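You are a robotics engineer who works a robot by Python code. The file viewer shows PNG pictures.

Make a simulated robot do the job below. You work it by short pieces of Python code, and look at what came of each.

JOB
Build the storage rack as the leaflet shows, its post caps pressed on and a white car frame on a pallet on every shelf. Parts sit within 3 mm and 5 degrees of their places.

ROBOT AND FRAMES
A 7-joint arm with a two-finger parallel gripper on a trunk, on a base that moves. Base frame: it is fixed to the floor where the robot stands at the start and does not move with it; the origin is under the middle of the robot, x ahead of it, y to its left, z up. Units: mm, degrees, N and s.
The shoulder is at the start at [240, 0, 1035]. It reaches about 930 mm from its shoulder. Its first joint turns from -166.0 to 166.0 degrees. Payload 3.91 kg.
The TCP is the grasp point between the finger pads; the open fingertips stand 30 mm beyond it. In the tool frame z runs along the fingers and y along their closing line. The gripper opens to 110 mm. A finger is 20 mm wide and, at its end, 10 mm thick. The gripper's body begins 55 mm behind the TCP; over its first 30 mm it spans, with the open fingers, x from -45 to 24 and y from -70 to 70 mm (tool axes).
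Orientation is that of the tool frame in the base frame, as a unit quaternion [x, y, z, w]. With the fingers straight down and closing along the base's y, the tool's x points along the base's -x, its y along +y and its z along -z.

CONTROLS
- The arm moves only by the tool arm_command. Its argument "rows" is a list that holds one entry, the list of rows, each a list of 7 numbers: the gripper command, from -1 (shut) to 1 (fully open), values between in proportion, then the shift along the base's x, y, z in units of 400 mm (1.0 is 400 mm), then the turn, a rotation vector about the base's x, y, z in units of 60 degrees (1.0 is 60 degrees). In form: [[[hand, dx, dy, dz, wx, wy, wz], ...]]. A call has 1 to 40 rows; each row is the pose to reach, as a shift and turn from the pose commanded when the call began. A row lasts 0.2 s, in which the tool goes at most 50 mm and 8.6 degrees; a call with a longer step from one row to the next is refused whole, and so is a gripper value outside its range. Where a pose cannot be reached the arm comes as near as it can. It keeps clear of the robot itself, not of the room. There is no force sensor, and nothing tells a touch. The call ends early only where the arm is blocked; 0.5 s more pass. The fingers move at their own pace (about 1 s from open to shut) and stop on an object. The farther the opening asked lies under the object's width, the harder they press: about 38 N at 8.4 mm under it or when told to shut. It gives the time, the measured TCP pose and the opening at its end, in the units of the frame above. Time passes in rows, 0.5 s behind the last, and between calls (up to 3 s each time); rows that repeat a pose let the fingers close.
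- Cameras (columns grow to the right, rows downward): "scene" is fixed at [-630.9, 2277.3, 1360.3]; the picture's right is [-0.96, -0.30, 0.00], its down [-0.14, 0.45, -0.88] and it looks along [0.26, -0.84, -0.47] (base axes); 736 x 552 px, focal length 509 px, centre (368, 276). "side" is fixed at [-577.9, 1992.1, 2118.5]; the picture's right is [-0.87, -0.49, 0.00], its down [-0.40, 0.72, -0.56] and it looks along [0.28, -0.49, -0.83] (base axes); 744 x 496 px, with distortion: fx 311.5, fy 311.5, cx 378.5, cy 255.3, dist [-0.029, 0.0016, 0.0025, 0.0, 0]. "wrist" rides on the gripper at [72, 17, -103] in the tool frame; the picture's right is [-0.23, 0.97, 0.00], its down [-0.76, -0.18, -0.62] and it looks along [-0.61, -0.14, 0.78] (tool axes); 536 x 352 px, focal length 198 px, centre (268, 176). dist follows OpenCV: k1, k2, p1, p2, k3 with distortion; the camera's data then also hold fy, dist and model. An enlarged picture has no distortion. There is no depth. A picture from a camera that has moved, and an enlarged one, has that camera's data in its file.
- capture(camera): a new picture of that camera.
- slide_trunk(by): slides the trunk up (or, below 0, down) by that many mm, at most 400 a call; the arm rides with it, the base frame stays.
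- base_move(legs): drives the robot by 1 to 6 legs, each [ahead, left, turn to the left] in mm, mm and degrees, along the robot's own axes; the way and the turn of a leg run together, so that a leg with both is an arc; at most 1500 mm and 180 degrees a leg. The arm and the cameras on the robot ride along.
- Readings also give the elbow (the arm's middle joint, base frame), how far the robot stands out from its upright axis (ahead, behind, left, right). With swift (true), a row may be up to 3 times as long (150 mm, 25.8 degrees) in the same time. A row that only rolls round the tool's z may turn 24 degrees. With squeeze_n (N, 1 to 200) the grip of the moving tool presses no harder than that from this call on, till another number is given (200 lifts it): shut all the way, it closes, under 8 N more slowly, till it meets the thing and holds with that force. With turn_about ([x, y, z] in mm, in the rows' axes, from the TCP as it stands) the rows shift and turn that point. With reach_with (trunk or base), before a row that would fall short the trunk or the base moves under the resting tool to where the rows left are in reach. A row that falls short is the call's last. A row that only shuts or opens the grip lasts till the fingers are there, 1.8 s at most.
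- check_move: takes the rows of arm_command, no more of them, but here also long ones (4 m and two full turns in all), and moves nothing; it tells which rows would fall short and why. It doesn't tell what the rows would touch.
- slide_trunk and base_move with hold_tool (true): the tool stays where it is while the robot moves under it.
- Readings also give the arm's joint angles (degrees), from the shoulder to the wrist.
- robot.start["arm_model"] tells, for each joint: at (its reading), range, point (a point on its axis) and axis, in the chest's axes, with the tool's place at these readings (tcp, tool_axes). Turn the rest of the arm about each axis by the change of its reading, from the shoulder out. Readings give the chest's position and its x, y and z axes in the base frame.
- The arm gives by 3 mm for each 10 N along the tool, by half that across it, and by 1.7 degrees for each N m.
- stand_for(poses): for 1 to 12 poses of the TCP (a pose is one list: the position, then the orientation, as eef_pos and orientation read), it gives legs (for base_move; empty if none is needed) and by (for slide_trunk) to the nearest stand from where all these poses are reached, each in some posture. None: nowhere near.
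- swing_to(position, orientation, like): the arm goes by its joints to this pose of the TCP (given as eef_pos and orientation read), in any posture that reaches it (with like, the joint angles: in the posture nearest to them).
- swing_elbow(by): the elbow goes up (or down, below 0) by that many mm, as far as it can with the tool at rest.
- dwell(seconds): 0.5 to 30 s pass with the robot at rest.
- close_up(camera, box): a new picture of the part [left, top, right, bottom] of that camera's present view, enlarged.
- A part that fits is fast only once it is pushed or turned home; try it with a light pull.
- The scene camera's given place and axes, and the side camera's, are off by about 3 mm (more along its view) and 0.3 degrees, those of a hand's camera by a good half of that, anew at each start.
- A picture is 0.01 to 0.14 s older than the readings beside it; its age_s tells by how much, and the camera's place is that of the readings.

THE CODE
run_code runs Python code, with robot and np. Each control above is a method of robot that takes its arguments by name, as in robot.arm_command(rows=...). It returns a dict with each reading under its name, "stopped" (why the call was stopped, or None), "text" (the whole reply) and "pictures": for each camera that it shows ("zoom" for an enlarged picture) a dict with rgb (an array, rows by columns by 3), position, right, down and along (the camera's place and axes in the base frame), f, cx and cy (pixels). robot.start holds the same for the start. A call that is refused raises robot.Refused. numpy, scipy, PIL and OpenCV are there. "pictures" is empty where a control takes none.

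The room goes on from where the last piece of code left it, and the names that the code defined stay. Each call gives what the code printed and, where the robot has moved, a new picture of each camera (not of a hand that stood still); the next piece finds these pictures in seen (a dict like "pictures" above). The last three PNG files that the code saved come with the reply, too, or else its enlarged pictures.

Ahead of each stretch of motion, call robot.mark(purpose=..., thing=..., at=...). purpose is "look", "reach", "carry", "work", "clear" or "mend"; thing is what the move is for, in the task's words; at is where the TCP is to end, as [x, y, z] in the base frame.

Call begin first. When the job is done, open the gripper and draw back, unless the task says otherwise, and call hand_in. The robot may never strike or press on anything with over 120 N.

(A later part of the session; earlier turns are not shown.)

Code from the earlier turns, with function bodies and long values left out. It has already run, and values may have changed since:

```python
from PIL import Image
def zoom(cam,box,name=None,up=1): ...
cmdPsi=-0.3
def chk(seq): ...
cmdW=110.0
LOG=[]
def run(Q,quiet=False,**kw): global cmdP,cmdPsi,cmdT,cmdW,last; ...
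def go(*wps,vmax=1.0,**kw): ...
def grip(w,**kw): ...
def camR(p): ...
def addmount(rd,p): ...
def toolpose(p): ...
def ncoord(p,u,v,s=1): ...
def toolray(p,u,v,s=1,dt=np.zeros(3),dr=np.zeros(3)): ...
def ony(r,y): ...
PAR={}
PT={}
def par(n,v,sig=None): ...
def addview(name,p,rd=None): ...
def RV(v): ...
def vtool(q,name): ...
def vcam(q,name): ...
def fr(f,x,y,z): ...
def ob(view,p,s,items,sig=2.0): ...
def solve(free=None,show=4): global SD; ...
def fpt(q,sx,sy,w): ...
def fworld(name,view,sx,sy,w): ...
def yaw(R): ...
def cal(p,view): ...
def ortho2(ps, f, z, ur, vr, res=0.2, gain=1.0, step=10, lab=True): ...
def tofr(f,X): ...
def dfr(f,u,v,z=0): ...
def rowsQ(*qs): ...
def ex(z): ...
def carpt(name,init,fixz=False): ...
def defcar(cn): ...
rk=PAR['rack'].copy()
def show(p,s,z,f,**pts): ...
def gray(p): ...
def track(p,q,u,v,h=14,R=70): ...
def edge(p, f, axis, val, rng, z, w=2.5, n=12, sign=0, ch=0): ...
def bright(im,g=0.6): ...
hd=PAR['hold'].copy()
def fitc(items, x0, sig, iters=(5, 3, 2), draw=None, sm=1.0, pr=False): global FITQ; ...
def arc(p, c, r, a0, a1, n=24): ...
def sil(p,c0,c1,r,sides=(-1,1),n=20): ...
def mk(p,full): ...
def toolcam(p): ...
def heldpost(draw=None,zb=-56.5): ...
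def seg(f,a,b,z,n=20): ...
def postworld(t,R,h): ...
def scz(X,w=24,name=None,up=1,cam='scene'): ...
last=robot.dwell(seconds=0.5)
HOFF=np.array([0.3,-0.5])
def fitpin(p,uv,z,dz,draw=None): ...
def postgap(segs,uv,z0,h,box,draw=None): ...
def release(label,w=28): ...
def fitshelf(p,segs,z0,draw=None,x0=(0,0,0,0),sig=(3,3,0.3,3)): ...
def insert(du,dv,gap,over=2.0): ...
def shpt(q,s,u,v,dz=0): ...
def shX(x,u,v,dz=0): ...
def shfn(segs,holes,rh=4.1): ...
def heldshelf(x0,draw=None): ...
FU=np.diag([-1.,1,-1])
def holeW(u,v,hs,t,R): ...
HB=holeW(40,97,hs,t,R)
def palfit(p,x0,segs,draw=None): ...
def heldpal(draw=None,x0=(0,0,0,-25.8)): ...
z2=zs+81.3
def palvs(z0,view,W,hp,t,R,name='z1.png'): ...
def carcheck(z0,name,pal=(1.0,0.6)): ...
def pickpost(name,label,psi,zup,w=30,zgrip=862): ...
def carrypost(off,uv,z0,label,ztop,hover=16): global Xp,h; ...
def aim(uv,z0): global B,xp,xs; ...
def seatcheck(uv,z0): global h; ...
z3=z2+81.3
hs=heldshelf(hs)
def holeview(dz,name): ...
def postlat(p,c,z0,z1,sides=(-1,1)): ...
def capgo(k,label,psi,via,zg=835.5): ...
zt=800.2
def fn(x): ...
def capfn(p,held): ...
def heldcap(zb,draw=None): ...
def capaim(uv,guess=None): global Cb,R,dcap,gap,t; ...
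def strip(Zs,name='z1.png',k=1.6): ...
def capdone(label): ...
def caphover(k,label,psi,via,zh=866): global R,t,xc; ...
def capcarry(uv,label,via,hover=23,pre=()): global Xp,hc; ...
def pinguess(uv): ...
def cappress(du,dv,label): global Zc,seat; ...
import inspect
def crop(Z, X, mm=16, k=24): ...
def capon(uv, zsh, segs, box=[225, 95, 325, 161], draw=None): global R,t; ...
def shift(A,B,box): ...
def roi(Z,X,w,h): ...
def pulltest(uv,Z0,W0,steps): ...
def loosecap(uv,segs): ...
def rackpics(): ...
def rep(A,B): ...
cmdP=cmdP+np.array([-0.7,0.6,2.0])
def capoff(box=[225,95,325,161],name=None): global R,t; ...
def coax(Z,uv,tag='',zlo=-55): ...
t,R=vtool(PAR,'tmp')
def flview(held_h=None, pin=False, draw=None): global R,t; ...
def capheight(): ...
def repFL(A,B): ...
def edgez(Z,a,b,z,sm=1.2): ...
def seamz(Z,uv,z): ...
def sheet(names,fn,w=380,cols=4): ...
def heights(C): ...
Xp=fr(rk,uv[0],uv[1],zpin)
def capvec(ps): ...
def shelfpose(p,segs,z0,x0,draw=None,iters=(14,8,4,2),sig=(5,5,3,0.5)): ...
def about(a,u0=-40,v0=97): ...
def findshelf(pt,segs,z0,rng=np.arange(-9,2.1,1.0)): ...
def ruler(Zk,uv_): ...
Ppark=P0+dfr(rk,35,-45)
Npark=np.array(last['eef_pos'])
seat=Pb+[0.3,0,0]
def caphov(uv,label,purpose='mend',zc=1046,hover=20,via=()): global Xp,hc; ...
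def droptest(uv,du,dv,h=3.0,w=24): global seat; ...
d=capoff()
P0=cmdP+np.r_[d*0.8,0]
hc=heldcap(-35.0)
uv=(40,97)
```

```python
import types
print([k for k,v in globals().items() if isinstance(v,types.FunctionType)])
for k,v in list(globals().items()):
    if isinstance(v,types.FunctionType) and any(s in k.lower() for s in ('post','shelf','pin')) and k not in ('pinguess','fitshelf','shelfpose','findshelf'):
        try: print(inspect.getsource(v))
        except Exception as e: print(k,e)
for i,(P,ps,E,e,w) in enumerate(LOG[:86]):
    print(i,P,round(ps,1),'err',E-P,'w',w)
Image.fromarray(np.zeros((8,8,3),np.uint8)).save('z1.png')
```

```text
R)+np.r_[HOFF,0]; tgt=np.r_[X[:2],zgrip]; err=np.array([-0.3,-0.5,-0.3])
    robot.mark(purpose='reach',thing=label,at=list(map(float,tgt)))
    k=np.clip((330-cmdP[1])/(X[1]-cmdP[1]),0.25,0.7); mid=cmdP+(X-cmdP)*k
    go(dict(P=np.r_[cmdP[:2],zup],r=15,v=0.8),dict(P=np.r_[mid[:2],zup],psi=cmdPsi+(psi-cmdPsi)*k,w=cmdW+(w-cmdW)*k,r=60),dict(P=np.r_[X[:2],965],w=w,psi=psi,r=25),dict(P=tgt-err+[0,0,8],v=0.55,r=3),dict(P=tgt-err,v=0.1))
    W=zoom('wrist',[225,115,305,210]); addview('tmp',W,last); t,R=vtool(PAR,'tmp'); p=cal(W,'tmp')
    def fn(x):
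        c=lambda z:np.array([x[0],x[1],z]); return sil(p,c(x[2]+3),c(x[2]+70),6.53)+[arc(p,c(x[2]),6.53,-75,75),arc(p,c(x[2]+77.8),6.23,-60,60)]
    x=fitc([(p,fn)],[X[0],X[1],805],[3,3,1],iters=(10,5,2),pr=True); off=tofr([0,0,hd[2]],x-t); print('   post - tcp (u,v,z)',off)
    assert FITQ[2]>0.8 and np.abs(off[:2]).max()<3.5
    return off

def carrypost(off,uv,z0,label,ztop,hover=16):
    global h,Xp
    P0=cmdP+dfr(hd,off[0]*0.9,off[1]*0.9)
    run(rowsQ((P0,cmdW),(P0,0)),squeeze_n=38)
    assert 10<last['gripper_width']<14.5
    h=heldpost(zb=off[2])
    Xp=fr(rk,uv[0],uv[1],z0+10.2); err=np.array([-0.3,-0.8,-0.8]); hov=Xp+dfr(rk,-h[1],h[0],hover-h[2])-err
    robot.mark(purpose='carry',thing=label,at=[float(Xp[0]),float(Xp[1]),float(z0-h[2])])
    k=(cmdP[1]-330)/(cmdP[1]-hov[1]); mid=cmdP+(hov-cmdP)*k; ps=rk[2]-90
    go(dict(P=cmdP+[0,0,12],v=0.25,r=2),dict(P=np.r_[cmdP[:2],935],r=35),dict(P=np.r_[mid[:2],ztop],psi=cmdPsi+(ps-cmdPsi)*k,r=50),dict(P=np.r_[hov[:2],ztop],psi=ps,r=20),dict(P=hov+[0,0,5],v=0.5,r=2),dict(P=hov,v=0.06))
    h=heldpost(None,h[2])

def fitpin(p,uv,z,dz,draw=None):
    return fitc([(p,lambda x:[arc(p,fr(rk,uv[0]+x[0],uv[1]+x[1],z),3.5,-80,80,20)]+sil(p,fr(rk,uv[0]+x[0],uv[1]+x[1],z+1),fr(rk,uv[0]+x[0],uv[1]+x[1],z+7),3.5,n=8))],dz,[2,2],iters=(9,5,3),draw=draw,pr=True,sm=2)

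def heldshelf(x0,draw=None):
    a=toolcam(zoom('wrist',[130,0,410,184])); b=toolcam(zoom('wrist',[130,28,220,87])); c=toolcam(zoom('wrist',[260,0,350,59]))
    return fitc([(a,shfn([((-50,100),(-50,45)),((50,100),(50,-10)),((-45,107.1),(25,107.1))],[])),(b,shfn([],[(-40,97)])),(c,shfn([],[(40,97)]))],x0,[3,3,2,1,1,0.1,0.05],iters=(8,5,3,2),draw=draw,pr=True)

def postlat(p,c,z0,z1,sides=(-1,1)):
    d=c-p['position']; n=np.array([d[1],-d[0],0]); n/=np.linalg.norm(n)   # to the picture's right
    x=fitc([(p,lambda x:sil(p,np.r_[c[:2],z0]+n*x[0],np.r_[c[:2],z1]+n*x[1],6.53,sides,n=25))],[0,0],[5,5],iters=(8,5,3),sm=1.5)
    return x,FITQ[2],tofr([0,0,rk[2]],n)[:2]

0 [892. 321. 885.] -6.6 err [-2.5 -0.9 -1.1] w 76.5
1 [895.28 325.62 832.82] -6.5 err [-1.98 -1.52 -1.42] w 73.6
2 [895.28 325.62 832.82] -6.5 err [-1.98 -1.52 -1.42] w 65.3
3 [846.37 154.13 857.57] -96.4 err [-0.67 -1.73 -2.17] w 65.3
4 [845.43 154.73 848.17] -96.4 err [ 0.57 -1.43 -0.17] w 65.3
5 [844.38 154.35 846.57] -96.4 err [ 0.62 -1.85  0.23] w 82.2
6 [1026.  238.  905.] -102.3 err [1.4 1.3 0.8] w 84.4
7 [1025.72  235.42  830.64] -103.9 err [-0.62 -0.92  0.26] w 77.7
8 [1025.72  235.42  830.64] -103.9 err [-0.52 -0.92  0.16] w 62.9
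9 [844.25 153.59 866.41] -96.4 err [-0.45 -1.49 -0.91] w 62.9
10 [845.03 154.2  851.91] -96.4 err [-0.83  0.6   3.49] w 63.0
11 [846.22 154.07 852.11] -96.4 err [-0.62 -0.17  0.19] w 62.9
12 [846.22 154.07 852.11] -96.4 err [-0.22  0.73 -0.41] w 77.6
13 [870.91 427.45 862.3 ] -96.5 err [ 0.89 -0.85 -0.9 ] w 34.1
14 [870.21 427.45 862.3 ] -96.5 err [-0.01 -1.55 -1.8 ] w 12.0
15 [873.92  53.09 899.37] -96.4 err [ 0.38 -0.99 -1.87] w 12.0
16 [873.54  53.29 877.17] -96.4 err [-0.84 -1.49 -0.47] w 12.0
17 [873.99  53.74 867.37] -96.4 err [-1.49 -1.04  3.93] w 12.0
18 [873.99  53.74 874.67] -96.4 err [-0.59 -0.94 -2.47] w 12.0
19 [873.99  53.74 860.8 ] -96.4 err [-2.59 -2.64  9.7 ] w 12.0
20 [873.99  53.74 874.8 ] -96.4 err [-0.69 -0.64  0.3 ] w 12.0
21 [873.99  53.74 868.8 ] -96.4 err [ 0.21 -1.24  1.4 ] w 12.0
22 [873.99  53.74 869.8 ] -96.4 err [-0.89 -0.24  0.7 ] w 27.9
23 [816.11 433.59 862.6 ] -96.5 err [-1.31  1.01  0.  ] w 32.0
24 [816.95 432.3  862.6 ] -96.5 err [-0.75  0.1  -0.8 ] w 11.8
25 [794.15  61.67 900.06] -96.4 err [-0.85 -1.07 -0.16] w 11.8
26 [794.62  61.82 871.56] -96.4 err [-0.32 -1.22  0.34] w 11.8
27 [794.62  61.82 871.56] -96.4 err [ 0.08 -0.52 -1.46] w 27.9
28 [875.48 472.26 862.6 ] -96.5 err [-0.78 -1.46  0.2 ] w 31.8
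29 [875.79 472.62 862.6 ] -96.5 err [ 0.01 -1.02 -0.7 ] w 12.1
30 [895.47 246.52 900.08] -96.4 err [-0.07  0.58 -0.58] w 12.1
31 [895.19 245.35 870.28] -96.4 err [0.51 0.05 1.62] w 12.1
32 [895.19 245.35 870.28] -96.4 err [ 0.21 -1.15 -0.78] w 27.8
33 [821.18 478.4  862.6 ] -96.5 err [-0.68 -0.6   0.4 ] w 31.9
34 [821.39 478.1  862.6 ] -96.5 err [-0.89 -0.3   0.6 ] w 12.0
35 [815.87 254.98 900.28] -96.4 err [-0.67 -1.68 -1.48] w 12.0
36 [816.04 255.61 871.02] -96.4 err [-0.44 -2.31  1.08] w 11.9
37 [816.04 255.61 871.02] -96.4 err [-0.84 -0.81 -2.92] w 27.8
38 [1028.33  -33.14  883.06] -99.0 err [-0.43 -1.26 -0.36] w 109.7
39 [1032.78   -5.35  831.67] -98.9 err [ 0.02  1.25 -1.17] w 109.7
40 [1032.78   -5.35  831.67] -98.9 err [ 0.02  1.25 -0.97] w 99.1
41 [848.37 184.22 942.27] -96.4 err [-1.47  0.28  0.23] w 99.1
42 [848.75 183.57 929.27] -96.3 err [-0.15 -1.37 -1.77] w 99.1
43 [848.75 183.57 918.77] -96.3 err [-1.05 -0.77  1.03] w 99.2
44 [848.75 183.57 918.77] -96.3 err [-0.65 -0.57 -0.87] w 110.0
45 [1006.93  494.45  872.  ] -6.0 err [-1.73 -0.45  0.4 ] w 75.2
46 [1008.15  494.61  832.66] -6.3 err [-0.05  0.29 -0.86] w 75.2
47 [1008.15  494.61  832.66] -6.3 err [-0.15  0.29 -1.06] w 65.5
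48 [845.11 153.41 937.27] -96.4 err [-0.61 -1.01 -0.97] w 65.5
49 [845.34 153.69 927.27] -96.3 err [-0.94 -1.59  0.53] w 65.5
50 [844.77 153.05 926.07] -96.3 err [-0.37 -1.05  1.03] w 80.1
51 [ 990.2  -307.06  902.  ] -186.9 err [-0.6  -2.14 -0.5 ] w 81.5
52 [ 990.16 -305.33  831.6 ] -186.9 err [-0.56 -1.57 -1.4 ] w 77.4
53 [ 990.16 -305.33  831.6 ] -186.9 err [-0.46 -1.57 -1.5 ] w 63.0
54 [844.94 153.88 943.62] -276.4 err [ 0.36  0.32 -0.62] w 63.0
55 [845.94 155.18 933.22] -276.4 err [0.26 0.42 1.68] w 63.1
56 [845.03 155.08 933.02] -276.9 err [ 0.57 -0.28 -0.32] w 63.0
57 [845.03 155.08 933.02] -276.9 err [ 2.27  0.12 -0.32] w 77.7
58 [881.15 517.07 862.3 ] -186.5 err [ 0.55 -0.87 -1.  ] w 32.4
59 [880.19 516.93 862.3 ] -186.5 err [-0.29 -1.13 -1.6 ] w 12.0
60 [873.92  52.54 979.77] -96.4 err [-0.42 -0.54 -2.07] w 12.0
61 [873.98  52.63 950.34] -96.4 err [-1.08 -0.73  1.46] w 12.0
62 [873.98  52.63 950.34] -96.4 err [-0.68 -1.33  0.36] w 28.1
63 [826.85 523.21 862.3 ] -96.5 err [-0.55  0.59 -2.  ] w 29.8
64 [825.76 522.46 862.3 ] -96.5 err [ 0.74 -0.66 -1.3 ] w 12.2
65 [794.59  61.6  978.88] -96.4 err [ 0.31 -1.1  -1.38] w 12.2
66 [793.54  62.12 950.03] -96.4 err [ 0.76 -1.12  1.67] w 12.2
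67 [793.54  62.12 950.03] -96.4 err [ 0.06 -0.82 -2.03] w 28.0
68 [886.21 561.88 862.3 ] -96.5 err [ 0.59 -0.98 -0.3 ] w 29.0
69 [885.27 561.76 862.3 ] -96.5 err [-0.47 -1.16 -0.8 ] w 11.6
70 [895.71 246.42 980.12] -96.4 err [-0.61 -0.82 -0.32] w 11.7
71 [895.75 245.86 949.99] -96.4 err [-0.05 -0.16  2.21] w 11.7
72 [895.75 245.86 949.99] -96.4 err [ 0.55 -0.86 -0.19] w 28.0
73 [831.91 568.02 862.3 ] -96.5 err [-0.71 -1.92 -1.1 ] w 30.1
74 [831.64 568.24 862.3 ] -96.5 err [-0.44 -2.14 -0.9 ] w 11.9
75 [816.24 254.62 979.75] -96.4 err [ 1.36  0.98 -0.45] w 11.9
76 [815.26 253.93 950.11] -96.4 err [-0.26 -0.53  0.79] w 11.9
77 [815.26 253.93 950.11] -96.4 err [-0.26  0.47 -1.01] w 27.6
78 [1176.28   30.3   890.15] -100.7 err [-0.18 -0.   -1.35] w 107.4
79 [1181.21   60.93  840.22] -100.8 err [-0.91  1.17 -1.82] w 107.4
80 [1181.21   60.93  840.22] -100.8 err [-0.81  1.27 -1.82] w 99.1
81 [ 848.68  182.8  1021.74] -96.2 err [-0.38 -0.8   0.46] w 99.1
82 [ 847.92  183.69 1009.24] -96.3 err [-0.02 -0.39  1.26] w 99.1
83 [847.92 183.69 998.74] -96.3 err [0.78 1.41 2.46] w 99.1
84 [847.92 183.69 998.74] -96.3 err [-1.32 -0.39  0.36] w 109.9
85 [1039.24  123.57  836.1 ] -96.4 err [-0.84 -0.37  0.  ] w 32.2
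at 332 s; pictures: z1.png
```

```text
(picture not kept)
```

```python
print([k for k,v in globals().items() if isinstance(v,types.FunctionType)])
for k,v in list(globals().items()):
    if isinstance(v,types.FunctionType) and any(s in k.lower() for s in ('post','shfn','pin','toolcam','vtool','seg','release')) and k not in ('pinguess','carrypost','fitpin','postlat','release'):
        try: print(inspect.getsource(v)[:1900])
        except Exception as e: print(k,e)
print('hd',hd,'HOFF',HOFF,'FU',FU)
print({k:np.round(v,2) for k,v in PAR.items() if not (k.endswith('_t') or k.endswith('_r'))})
S=scz(np.array([1050,-30,810]),75,'z1.png',2,cam='side')
```

```text
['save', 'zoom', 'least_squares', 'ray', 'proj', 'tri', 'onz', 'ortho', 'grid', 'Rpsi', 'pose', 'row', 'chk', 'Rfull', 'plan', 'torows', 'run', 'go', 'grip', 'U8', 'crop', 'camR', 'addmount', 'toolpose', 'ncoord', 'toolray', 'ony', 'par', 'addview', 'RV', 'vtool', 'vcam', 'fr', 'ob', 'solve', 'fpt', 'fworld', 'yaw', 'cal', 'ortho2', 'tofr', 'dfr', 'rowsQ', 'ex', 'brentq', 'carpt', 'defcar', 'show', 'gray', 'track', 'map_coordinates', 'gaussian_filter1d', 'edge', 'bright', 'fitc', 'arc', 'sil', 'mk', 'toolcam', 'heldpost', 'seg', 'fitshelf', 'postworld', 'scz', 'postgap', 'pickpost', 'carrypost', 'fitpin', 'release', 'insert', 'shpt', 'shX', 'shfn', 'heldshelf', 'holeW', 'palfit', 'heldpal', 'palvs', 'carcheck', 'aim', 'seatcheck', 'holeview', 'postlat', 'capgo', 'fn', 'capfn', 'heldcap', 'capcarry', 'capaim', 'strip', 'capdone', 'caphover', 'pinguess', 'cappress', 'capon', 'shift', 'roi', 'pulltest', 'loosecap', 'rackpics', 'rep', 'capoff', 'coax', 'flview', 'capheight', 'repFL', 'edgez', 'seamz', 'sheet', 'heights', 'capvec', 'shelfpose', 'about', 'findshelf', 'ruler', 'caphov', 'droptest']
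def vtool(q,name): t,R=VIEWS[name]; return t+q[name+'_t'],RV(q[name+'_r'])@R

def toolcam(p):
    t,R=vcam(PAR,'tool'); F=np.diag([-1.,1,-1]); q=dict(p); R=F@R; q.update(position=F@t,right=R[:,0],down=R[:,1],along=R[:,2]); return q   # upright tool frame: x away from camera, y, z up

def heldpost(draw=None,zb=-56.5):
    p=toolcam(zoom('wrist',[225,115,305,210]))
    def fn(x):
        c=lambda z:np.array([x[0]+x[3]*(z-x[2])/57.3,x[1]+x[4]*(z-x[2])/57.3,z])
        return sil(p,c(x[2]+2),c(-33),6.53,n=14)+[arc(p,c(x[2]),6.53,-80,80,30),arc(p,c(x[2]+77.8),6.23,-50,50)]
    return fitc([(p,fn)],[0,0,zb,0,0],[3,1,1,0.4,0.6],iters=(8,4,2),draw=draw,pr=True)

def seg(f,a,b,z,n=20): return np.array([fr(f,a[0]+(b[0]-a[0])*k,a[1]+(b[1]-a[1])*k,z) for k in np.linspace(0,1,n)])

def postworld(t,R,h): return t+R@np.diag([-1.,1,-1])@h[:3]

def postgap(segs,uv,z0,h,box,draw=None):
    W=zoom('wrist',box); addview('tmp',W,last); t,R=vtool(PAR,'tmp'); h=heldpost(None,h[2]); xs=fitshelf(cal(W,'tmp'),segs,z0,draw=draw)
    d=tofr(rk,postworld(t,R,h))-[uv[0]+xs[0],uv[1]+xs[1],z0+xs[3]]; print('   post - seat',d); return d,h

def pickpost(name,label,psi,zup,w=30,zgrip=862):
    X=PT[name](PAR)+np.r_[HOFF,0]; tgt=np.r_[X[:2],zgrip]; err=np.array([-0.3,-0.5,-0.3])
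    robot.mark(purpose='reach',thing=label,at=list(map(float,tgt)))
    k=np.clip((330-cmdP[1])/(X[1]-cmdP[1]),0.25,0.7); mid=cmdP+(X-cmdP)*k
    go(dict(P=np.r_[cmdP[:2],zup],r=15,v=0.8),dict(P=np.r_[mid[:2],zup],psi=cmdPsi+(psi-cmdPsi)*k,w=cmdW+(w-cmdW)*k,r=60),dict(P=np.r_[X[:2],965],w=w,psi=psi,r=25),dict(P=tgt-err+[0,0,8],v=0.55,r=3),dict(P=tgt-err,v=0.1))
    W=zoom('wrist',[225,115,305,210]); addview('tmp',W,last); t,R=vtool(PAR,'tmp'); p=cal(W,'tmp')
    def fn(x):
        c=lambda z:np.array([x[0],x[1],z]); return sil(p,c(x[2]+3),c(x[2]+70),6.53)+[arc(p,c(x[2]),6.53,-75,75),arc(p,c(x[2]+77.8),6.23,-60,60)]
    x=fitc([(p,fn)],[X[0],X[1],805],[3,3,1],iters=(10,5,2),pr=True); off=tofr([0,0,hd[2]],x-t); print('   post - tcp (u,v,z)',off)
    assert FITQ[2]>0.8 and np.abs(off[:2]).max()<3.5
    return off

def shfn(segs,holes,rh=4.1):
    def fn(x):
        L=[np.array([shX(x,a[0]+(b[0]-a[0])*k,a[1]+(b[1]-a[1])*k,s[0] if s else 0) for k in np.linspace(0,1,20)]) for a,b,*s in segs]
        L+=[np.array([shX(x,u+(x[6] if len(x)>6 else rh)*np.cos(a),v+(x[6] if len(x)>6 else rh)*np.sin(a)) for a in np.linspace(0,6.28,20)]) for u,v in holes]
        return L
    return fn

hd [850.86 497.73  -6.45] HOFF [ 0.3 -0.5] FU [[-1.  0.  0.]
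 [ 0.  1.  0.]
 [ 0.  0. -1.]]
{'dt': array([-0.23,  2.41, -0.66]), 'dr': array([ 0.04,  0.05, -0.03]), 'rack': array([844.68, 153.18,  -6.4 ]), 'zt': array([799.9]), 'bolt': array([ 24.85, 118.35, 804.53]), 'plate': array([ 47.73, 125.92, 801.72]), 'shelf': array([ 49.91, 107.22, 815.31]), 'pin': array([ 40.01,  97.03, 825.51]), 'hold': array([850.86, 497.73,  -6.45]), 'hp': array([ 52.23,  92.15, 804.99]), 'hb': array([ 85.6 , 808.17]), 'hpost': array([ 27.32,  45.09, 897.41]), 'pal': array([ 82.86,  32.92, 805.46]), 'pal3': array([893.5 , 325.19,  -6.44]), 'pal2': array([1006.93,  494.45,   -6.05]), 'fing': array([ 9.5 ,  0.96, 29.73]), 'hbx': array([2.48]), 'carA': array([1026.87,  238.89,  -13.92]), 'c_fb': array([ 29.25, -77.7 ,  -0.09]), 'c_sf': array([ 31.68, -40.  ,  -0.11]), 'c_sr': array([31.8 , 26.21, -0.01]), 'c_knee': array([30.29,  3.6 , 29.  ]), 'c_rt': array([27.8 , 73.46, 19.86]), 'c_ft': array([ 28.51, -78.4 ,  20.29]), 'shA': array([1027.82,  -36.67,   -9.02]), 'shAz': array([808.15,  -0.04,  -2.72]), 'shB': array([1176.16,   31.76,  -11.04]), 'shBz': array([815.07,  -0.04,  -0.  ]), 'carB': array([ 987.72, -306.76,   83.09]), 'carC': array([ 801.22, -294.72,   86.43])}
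at 332 s; pictures: z1.png
```

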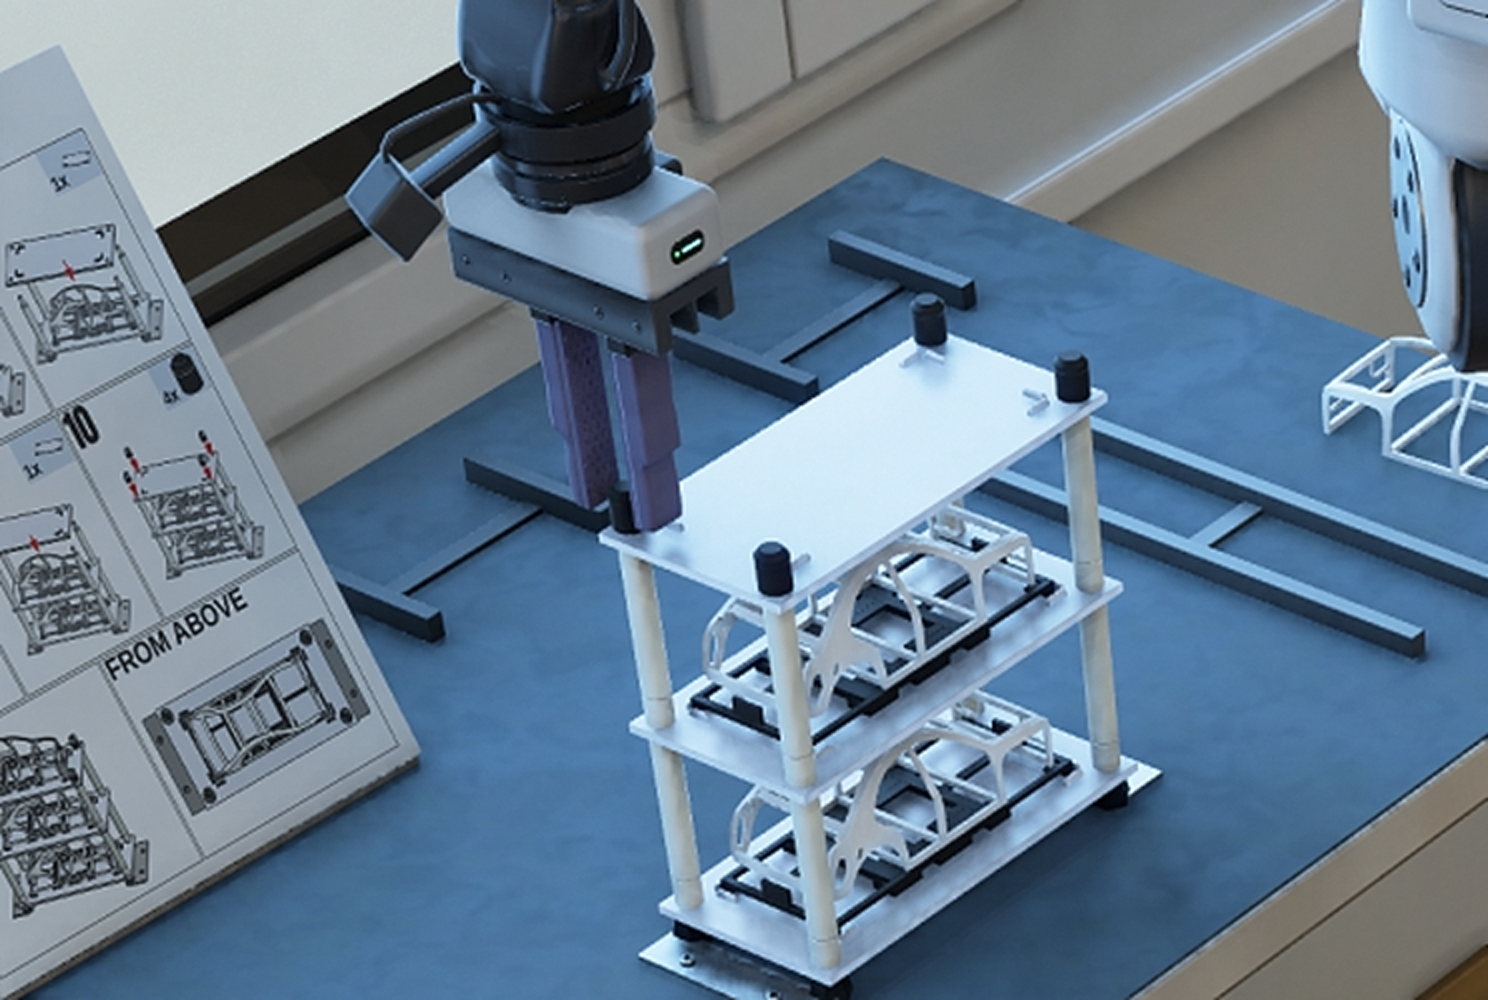

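```python
print([k for k in PT if 'h' in k.lower()][:60])
Sa=scz(np.array([1180,-180,810]),45,cam='side'); Sb=scz(np.array([1180,40,810]),45,cam='side'); Sc=scz(np.array([880,-150,810]),50,cam='side')
im=ortho2([Sc,Sb,Sa],np.array([1000,0,0.]),810,(-300,320),(-330,180),res=0.55,step=50,gain=1.3)
Image.fromarray(im).save('z1.png')
Wt=zoom('wrist',[380,70,536,200],'z2.png',2)
```

```text
['shelfFL', 'shelfBL', 'shelfBR', 'shelfFR', 'hpFL', 'hpBL', 'hpBR', 'hpFR', 'hb1', 'hb2', 'shAFL', 'shAhFL', 'shABL', 'shAhBL', 'shABR', 'shAhBR', 'shAFR', 'shAhFR', 'shBFL', 'shBhFL', 'shBBL', 'shBhBL', 'shBBR', 'shBhBR', 'shBFR', 'shBhFR']
at 332 s; pictures: z1.png, z2.png
```

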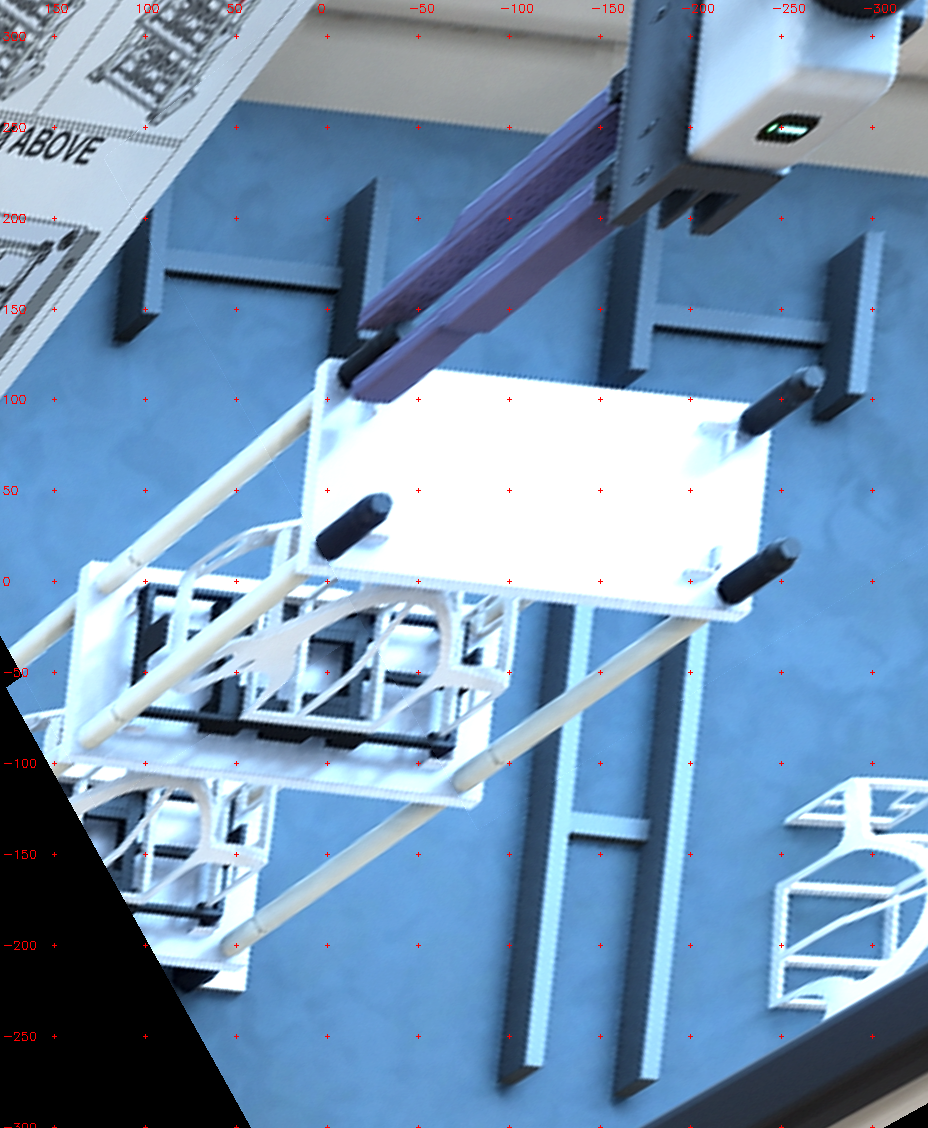

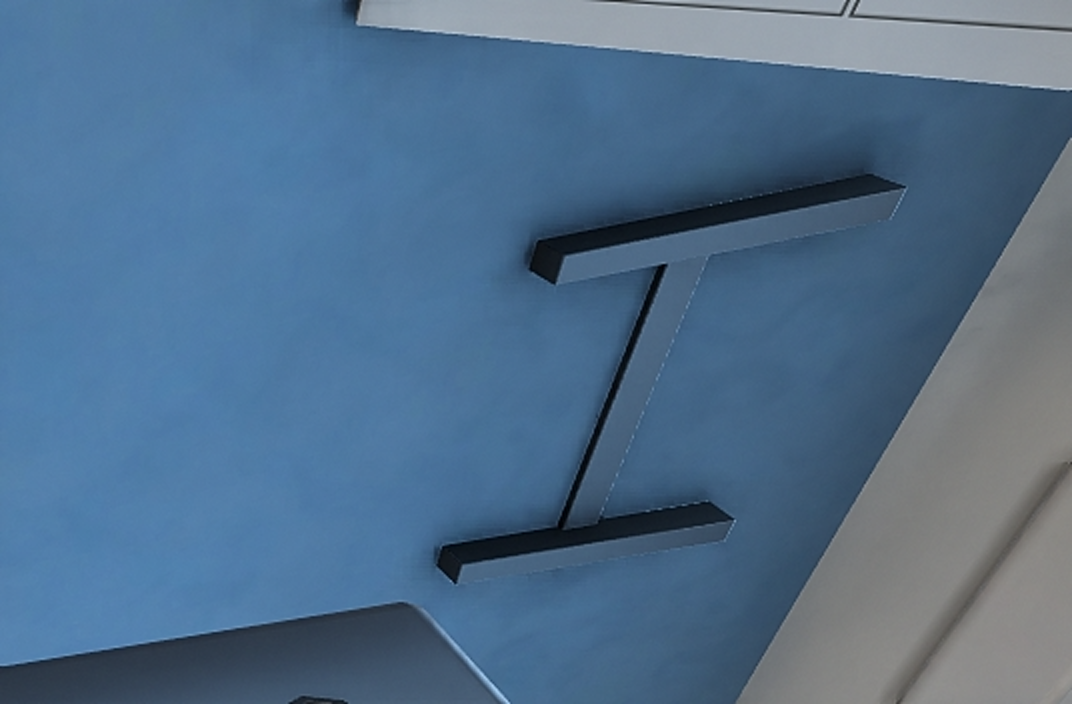

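```python
ERR=np.array([-0.5,-1.9,-2.1])
def capto(uv_to,label,lift=22):
    # fingers are round a cap that stands on the top shelf: grip, lift, set down at uv_to
    d=capoff(); assert np.abs(d).max()<2.5
    zb=t[2]; P0=cmdP+np.r_[d[0]*0.8,0,0]
    run(rowsQ((P0,cmdW),(P0,0)),squeeze_n=38); assert 12.5<last['gripper_width']<15.6
    h_=heldcap(HB-zb); Pt=fr(rk,uv_to[0],uv_to[1],z3)+dfr(rk,-h_[1],h_[0],-h_[2])-ERR
    robot.mark(purpose='mend',thing=label,at=list(map(float,Pt+ERR)))
    go(dict(P=P0+[0,0,10],v=0.2,r=2),dict(P=P0+[0,0,lift],v=0.35,r=6),dict(P=np.r_[Pt[:2],P0[2]+lift],v=0.6,r=8),dict(P=Pt+[0,0,5],v=0.25,r=2),dict(P=Pt,v=0.1))
    grip(26)
def tocap(uv_,label,dz=34.6,zc=1040):
    Pf=fr(rk,uv_[0],uv_[1],z3+dz)-ERR
    robot.mark(purpose='mend',thing=label,at=list(map(float,Pf+ERR)))
    go(dict(P=np.r_[cmdP[:2],zc],r=8,v=0.45),dict(P=np.r_[Pf[:2],zc],r=8),dict(P=Pf+[0,0,11],v=0.25,r=2),dict(P=Pf,v=0.15))
CP={'N':(18,68),'M':(-18,46),'R':(18,-66)}
HB=z3+1.4; capto(CP['N'],'third post cap')
tocap((-40,96.6),'first post cap'); HB=z3; capto(CP['M'],'first post cap')
tocap((40,-97.4),'second post cap',36); HB=z3+1.5; capto(CP['R'],'second post cap')
Zw=scz(fr(rk,0,0,940),60,'z1.png',1.5)
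print(chk([(np.array([1153,-201,880]),-96.4),(np.array([1153,-201,840]),-96.4)]))
```

```text
[894.95 243.91] (40, 0.15, 1.0, array([0.04, 0.04]))
cap - tcp [-0.34 -0.47] [ 895.29  244.38 1016.28]
t=332.7 n=2 cmd [ 895.91  246.46 1018.1 ] psi -96.40 | err [-1.01 -1.26 -1.3 ] rot [ 0.08 -0.09  0.16] w=13.7 elbow [772.7, -91.9, 1189.4] j [47.7, 94.7, -82.0, 122.7, -81.8, 94.2, -8.4] 
[ -0.14  -0.09 -36.61] (76, 0.33, 0.82, array([0.15, 0.05, 0.29]))
t=334.3 n=6 cmd [ 870.72  220.49 1016.62] psi -96.40 | err [-1.02 -1.89 -2.82] rot [ 0.08 -0.09  0.24] w=13.6 elbow [746.0, -121.8, 1183.3] j [53.3, 93.2, -81.2, 128.4, -82.1, 94.9, -8.3] 
t=335.1 n=1 cmd [ 870.72  220.49 1016.62] psi -96.40 | err [-1.02 -1.89 -2.82] rot [ 0.08 -0.09  0.24] w=25.5 elbow [746.0, -121.8, 1183.3] j [53.3, 93.2, -81.2, 128.4, -82.1, 94.9, -8.3] 
t=336.7 n=6 cmd [ 816.2   255.54 1014.61] psi -96.40 | err [ 1.1  -1.34 -1.31] rot [0.09 0.08 0.24] w=25.5 elbow [761.4, -106.0, 1193.2] j [49.7, 94.7, -80.7, 136.3, -80.1, 93.0, 3.2] 
[816.82 253.82] (40, 0.15, 1.0, array([0.04, 0.04]))
cap - tcp [-0.33  0.04] [ 817.14  253.78 1012.69]
t=337.6 n=2 cmd [ 815.94  255.54 1014.61] psi -96.40 | err [ 1.06 -1.14 -1.41] rot [ 0.08 -0.09  0.24] w=13.9 elbow [761.4, -106.0, 1193.2] j [49.6, 94.7, -80.8, 136.3, -80.1, 92.9, 3.3] 
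[  0.47  -0.08 -34.91] (74, 0.29, 0.82, array([0.16, 0.05, 0.3 ]))
t=339.1 n=6 cmd [ 832.55  203.26 1014.91] psi -96.40 | err [-0.35 -2.46 -1.21] rot [ 0.08 -0.09  0.24] w=13.8 elbow [720.8, -141.5, 1182.8] j [58.6, 92.9, -79.8, 135.6, -80.7, 94.9, -6.3] 
t=339.9 n=1 cmd [ 832.55  203.26 1014.91] psi -96.40 | err [-0.45 -2.46 -1.01] rot [ 0.08 -0.09  0.24] w=25.9 elbow [720.8, -141.5, 1182.8] j [58.6, 92.9, -79.8, 135.6, -80.7, 94.9, -6.3] 
t=341.9 n=8 cmd [ 874.06   53.83 1016.01] psi -96.40 | err [ 0.14 -2.33 -1.31] rot [0.   0.   0.24] w=25.9 elbow [612.7, -196.7, 1173.3] j [77.9, 91.9, -80.4, 126.6, -82.8, 96.5, -34.7] 
[873.47  52.09] (39, 0.15, 1.0, array([0.04, 0.04]))
cap - tcp [-0.56  1.18] [ 874.03   50.91 1014.7 ]
t=342.8 n=2 cmd [ 873.62   53.83 1016.01] psi -96.40 | err [ 0.48 -2.13 -1.21] rot [0.   0.   0.24] w=13.6 elbow [612.7, -196.7, 1173.3] j [77.9, 91.9, -80.4, 126.6, -82.7, 96.4, -34.7] 
[ -1.56  -0.07 -35.48] (70, 0.43, 0.76, array([0.16, 0.06, 0.32]))
t=344.3 n=6 cmd [ 855.6    85.93 1015.48] psi -96.40 | err [ 0.1  -0.23 -1.38] rot [0.09 0.08 0.24] w=13.6 elbow [626.9, -190.1, 1181.6] j [75.7, 92.6, -80.3, 131.2, -81.6, 95.5, -27.9] 
t=345.1 n=1 cmd [ 855.6    85.93 1015.48] psi -96.40 | err [ 0.2  -0.13 -1.28] rot [ 0.08 -0.09  0.24] w=25.8 elbow [626.9, -190.1, 1181.6] j [75.7, 92.6, -80.3, 131.2, -81.6, 95.4, -27.9] 
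would fall short: row 1, 2 (row 1: the arm is stretched; short by 18.0 mm and 0.0 degrees; no clear posture reaches the last pose from here; it does with the base 100.0 mm ahead and 0.0 to the left; it does with the tool turned by [-3.0, -30.0, 0.0] degrees about the base axes; with reach_with the robot looks for a place from which the rows are in reach)
at 345 s; pictures: scene, wrist, side, z1.png
```

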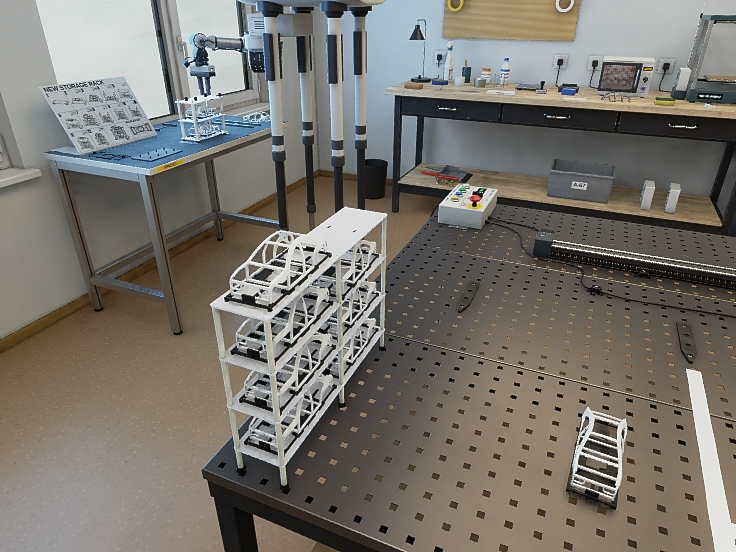

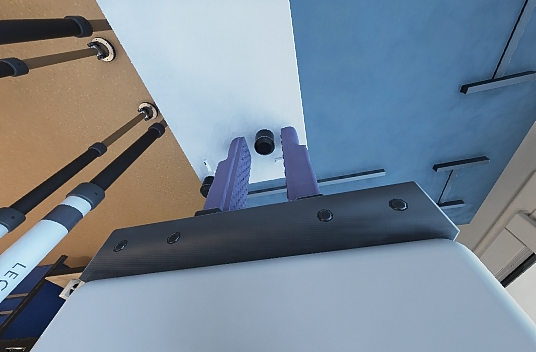

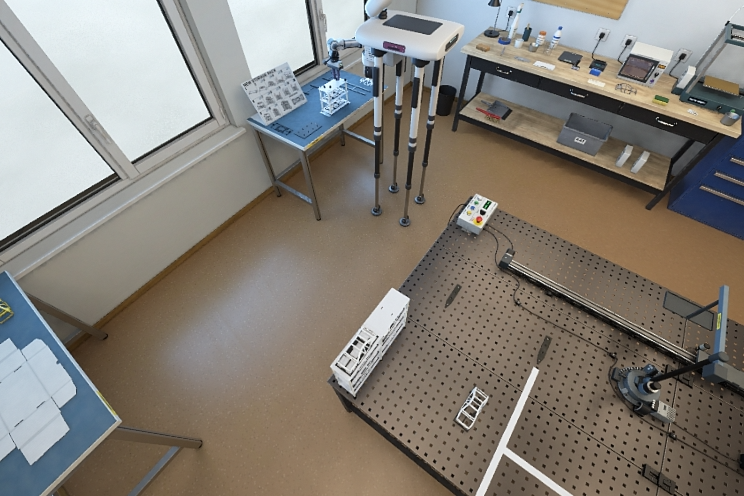

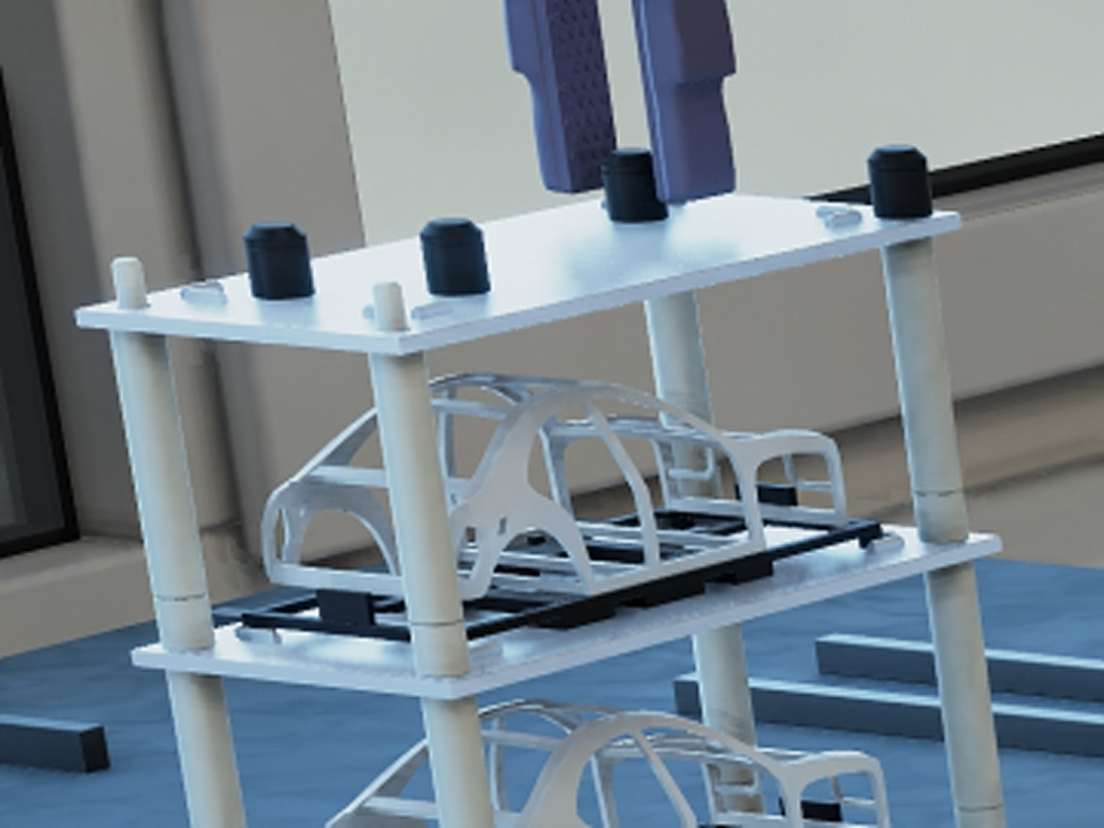

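```python
tocap((-40,-97.4),'fourth post cap')
d=capoff(); assert np.abs(d).max()<2.5
zb=t[2]; P0=cmdP+np.r_[d[0]*0.8,0,0]
run(rowsQ((P0,cmdW),(P0,0)),squeeze_n=38); assert 12.5<last['gripper_width']<15.6
hL=heldcap(z3-zb)
Lp=np.r_[945.0,440.0,zt-hL[2]+2.3]
robot.mark(purpose='mend',thing='fourth post cap',at=[945.0,438.0,835.0])
go(dict(P=P0+[0,0,10],v=0.2,r=2),dict(P=np.r_[P0[:2],1056],v=0.6,r=20),dict(P=np.r_[920,370,1050],r=60),dict(P=np.r_[Lp[:2],940],r=40),dict(P=Lp+[0,0,8],v=0.6,r=2),dict(P=Lp,v=0.1))
grip(30)
Lw=np.array(last['eef_pos'])
Wq=zoom('wrist',[225,95,325,161],'z2.png')
print(chk([(np.array([1181.2,60.9,880]),-100.8),(np.array([1181.2,60.9,840]),-100.8)]))
```

```text
t=346.7 n=6 cmd [ 794.56   62.75 1014.61] psi -96.40 | err [-1.06 -1.35 -0.81] rot [0.09 0.08 0.24] w=25.8 elbow [556.4, -210.8, 1173.5] j [86.9, 91.2, -78.1, 140.7, -80.0, 96.4, -29.6] 
[794.69  60.98] (40, 0.15, 1.0, array([0.04, 0.04]))
cap - tcp [0.14 0.25] [ 794.55   60.72 1013.86]
t=347.6 n=2 cmd [ 794.68   62.75 1014.61] psi -96.40 | err [-0.28 -1.85 -1.61] rot [0.09 0.08 0.24] w=13.9 elbow [555.9, -209.4, 1172.6] j [86.9, 91.2, -78.3, 140.7, -80.2, 96.3, -29.5] 
[  0.13  -0.06 -34.5 ] (75, 0.42, 0.71, array([0.16, 0.06, 0.31]))
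t=351.5 n=18 cmd [945. 440. 837.] psi -96.40 | err [ 0.6 -1.3 -2.9] rot [0.09 0.08 0.24] w=13.9 elbow [862.0, 97.5, 1128.1] j [13.3, 87.0, -104.5, 94.7, -94.3, 75.8, -1.7] 
t=352.3 n=1 cmd [945. 440. 837.] psi -96.40 | err [ 0.6 -1.3 -3. ] rot [0.09 0.08 0.24] w=29.7 elbow [862.0, 97.5, 1128.1] j [13.3, 87.0, -104.5, 94.8, -94.3, 75.7, -1.7] 
every row is in reach
at 352 s; pictures: scene, wrist, side, z2.png
```

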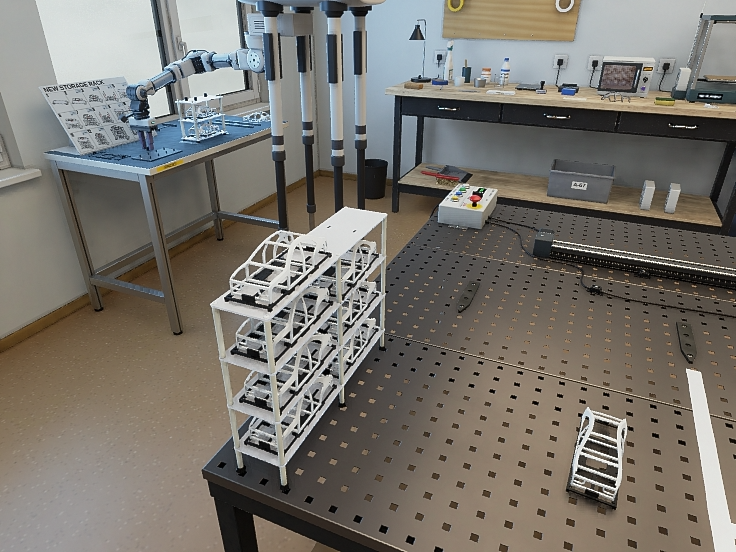

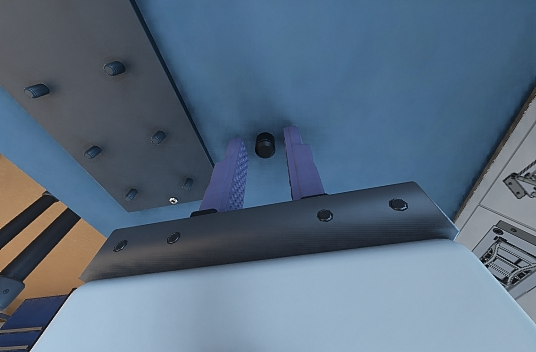

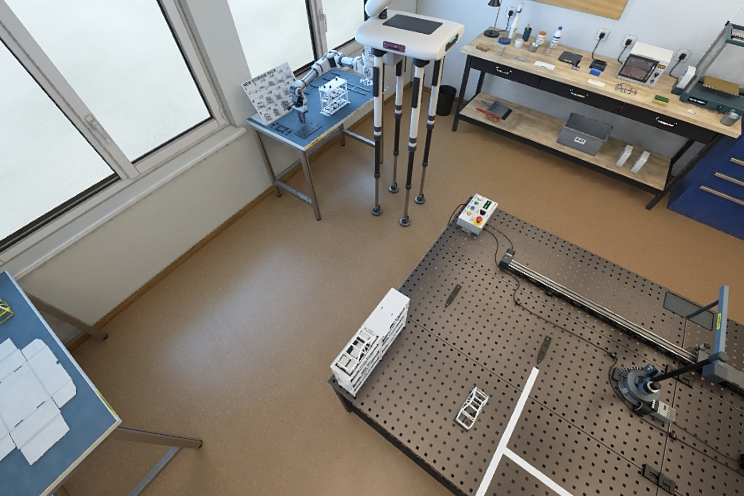

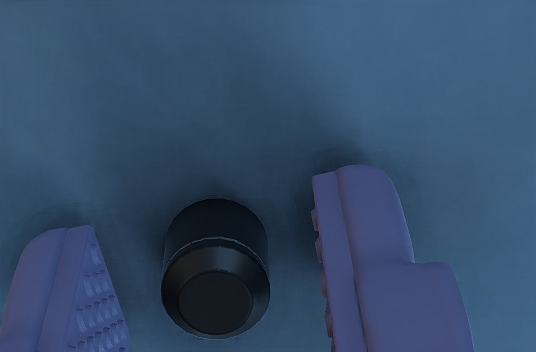

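```python
Pg=fr(rk,0,31,999)-ERR
robot.mark(purpose='mend',thing='top shelf',at=list(map(float,Pg+ERR)))
go(dict(P=np.r_[Lp[:2],950],r=40),dict(P=np.r_[915,360,1058],w=70,r=60),dict(P=np.r_[Pg[:2],1058],w=110,r=25),dict(P=Pg+[0,0,20],v=0.3))
def shelfoff(f0,z0,x0=(0,0,0,0),draw='z2.png'):
    # shelf pose near frame f0 from the hand camera; returns the frame, height and the TCP in that frame
    global t,R
    Wq=zoom('wrist',[110,0,420,200]); addview('tmp',Wq,last); pq=cal(Wq,'tmp'); t,R=vtool(PAR,'tmp')
    def fn(x):
        f=np.r_[fr(f0,x[0],x[1],0)[:2],f0[2]+x[2]]; z=z0+x[3]
        return [seg(f,(-50,100),(-50,48),z),seg(f,(50,100),(50,45),z),seg(f,(-45,107.1),(15,107.1),z)]
    x=fitc([(pq,fn)],x0,[4,4,2,2],iters=(12,7,4,2),draw=draw,pr=True); f=np.r_[fr(f0,x[0],x[1],0)[:2],f0[2]+x[2]]
    print('tcp on shelf',tofr(f,t)[:2],'height',t[2]-z0-x[3],'yaw',f[2]-90-cmdPsi); return f,z0+x[3],tofr(f,t)[:2]
f,zz,o=shelfoff(rk,z3)
```

```text
t=355.3 n=13 cmd [ 848.63  185.89 1021.1 ] psi -96.40 | err [-0.83 -1.59 -3.7 ] rot [0.01 0.16 0.4 ] w=109.9 elbow [705.9, -148.8, 1207.2] j [61.3, 97.5, -81.4, 133.0, -78.5, 91.1, -11.8] 
[-0.02 -0.07  0.2  -0.32] (60, 0.19, 1.0, array([0.22, 0.08, 0.16, 0.2 ]))
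tcp on shelf [ 0.08 31.08] height 39.71813349358789 yaw 0.20133501196713155
at 355 s; pictures: scene, wrist, side, z2.png
```

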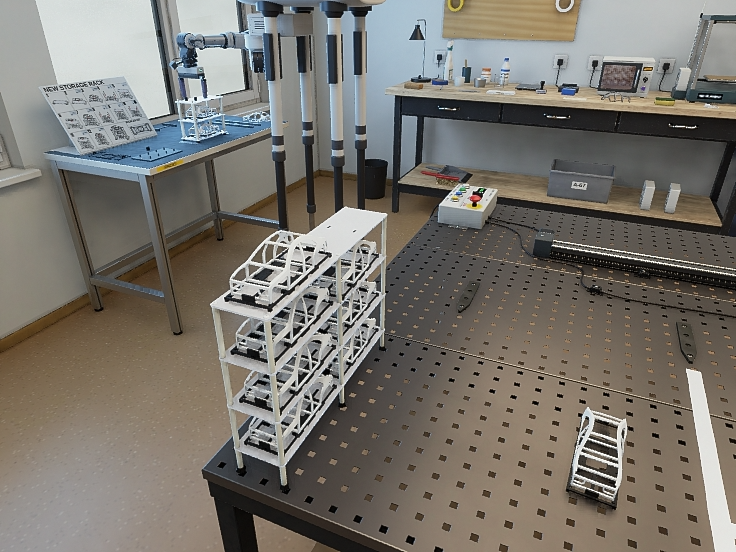

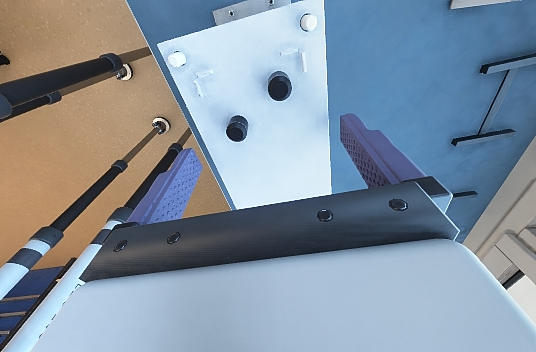

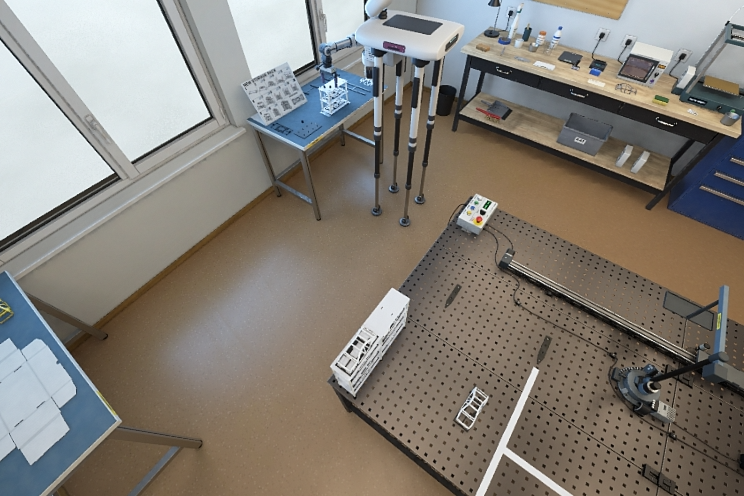

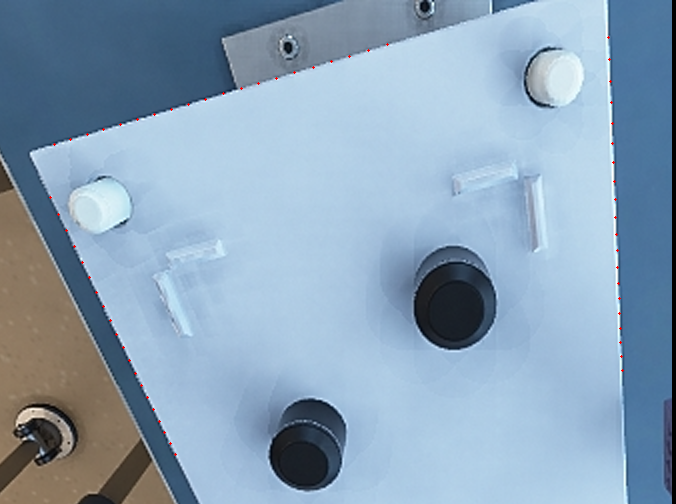

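```python
P0=cmdP+dfr(rk,-o[0],0)+[0,0,-(39.7-21)]
go(dict(P=P0,psi=-96.55,v=0.25))
grip(0,squeeze_n=38); assert 97<last['gripper_width']<101
go(dict(P=P0+[0,0,7],v=0.06,r=1),dict(P=P0+[0,0,21],v=0.1))
Zw=scz(fr(rk,0,0,940),60,'z1.png',1.6)
C1=dict(l=scz(fr(rk,0,107,940),36),r=scz(fr(rk,-40,-60,940),36))
print('seams',seamz(C1['l'],(40,97),z2+12),seamz(C1['l'],(-40,97),z2+12),seamz(C1['r'],(-40,-97),z2+12))
hsT=heldshelf([0,0,-21,0,0,0,4.1] if False else hs,draw='z2.png'); print(hs)
```

```text
t=356.1 n=2 cmd [ 848.56  185.89 1002.4 ] psi -96.55 | err [ 0.04 -2.49 -1.7 ] rot [ 0.15 -0.17 -0.1 ] w=109.9 elbow [706.5, -148.7, 1200.6] j [61.5, 96.4, -84.0, 133.8, -81.4, 89.6, -11.0] 
t=357.4 n=1 cmd [ 848.56  185.89 1002.4 ] psi -96.55 | err [ 0.04 -2.49 -1.5 ] rot [ 0.07 -0.25 -0.1 ] w=99.0 elbow [708.0, -147.7, 1198.0] j [61.5, 96.4, -84.0, 133.8, -81.4, 89.7, -11.0] 
t=359.0 n=6 cmd [ 848.56  185.89 1023.4 ] psi -96.55 | err [-1.46 -2.69 -1.6 ] rot [ 0.15 -0.17 -0.1 ] w=99.0 elbow [703.8, -150.0, 1211.7] j [61.5, 97.8, -80.8, 133.2, -78.2, 91.0, -11.2] 
seams 0.55 0.55 0.35
[ 30.81   0.21 -22.45  90.33   0.14   0.05   4.  ] (96, 0.26, 0.97, array([0.03, 0.07, 0.44, 0.04, 0.27, 0.11, 0.02]))
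[ 29.52  -0.08 -23.47  89.82   0.19   0.03   4.  ]
at 359 s; pictures: scene, wrist, side, z1.png, z2.png
```

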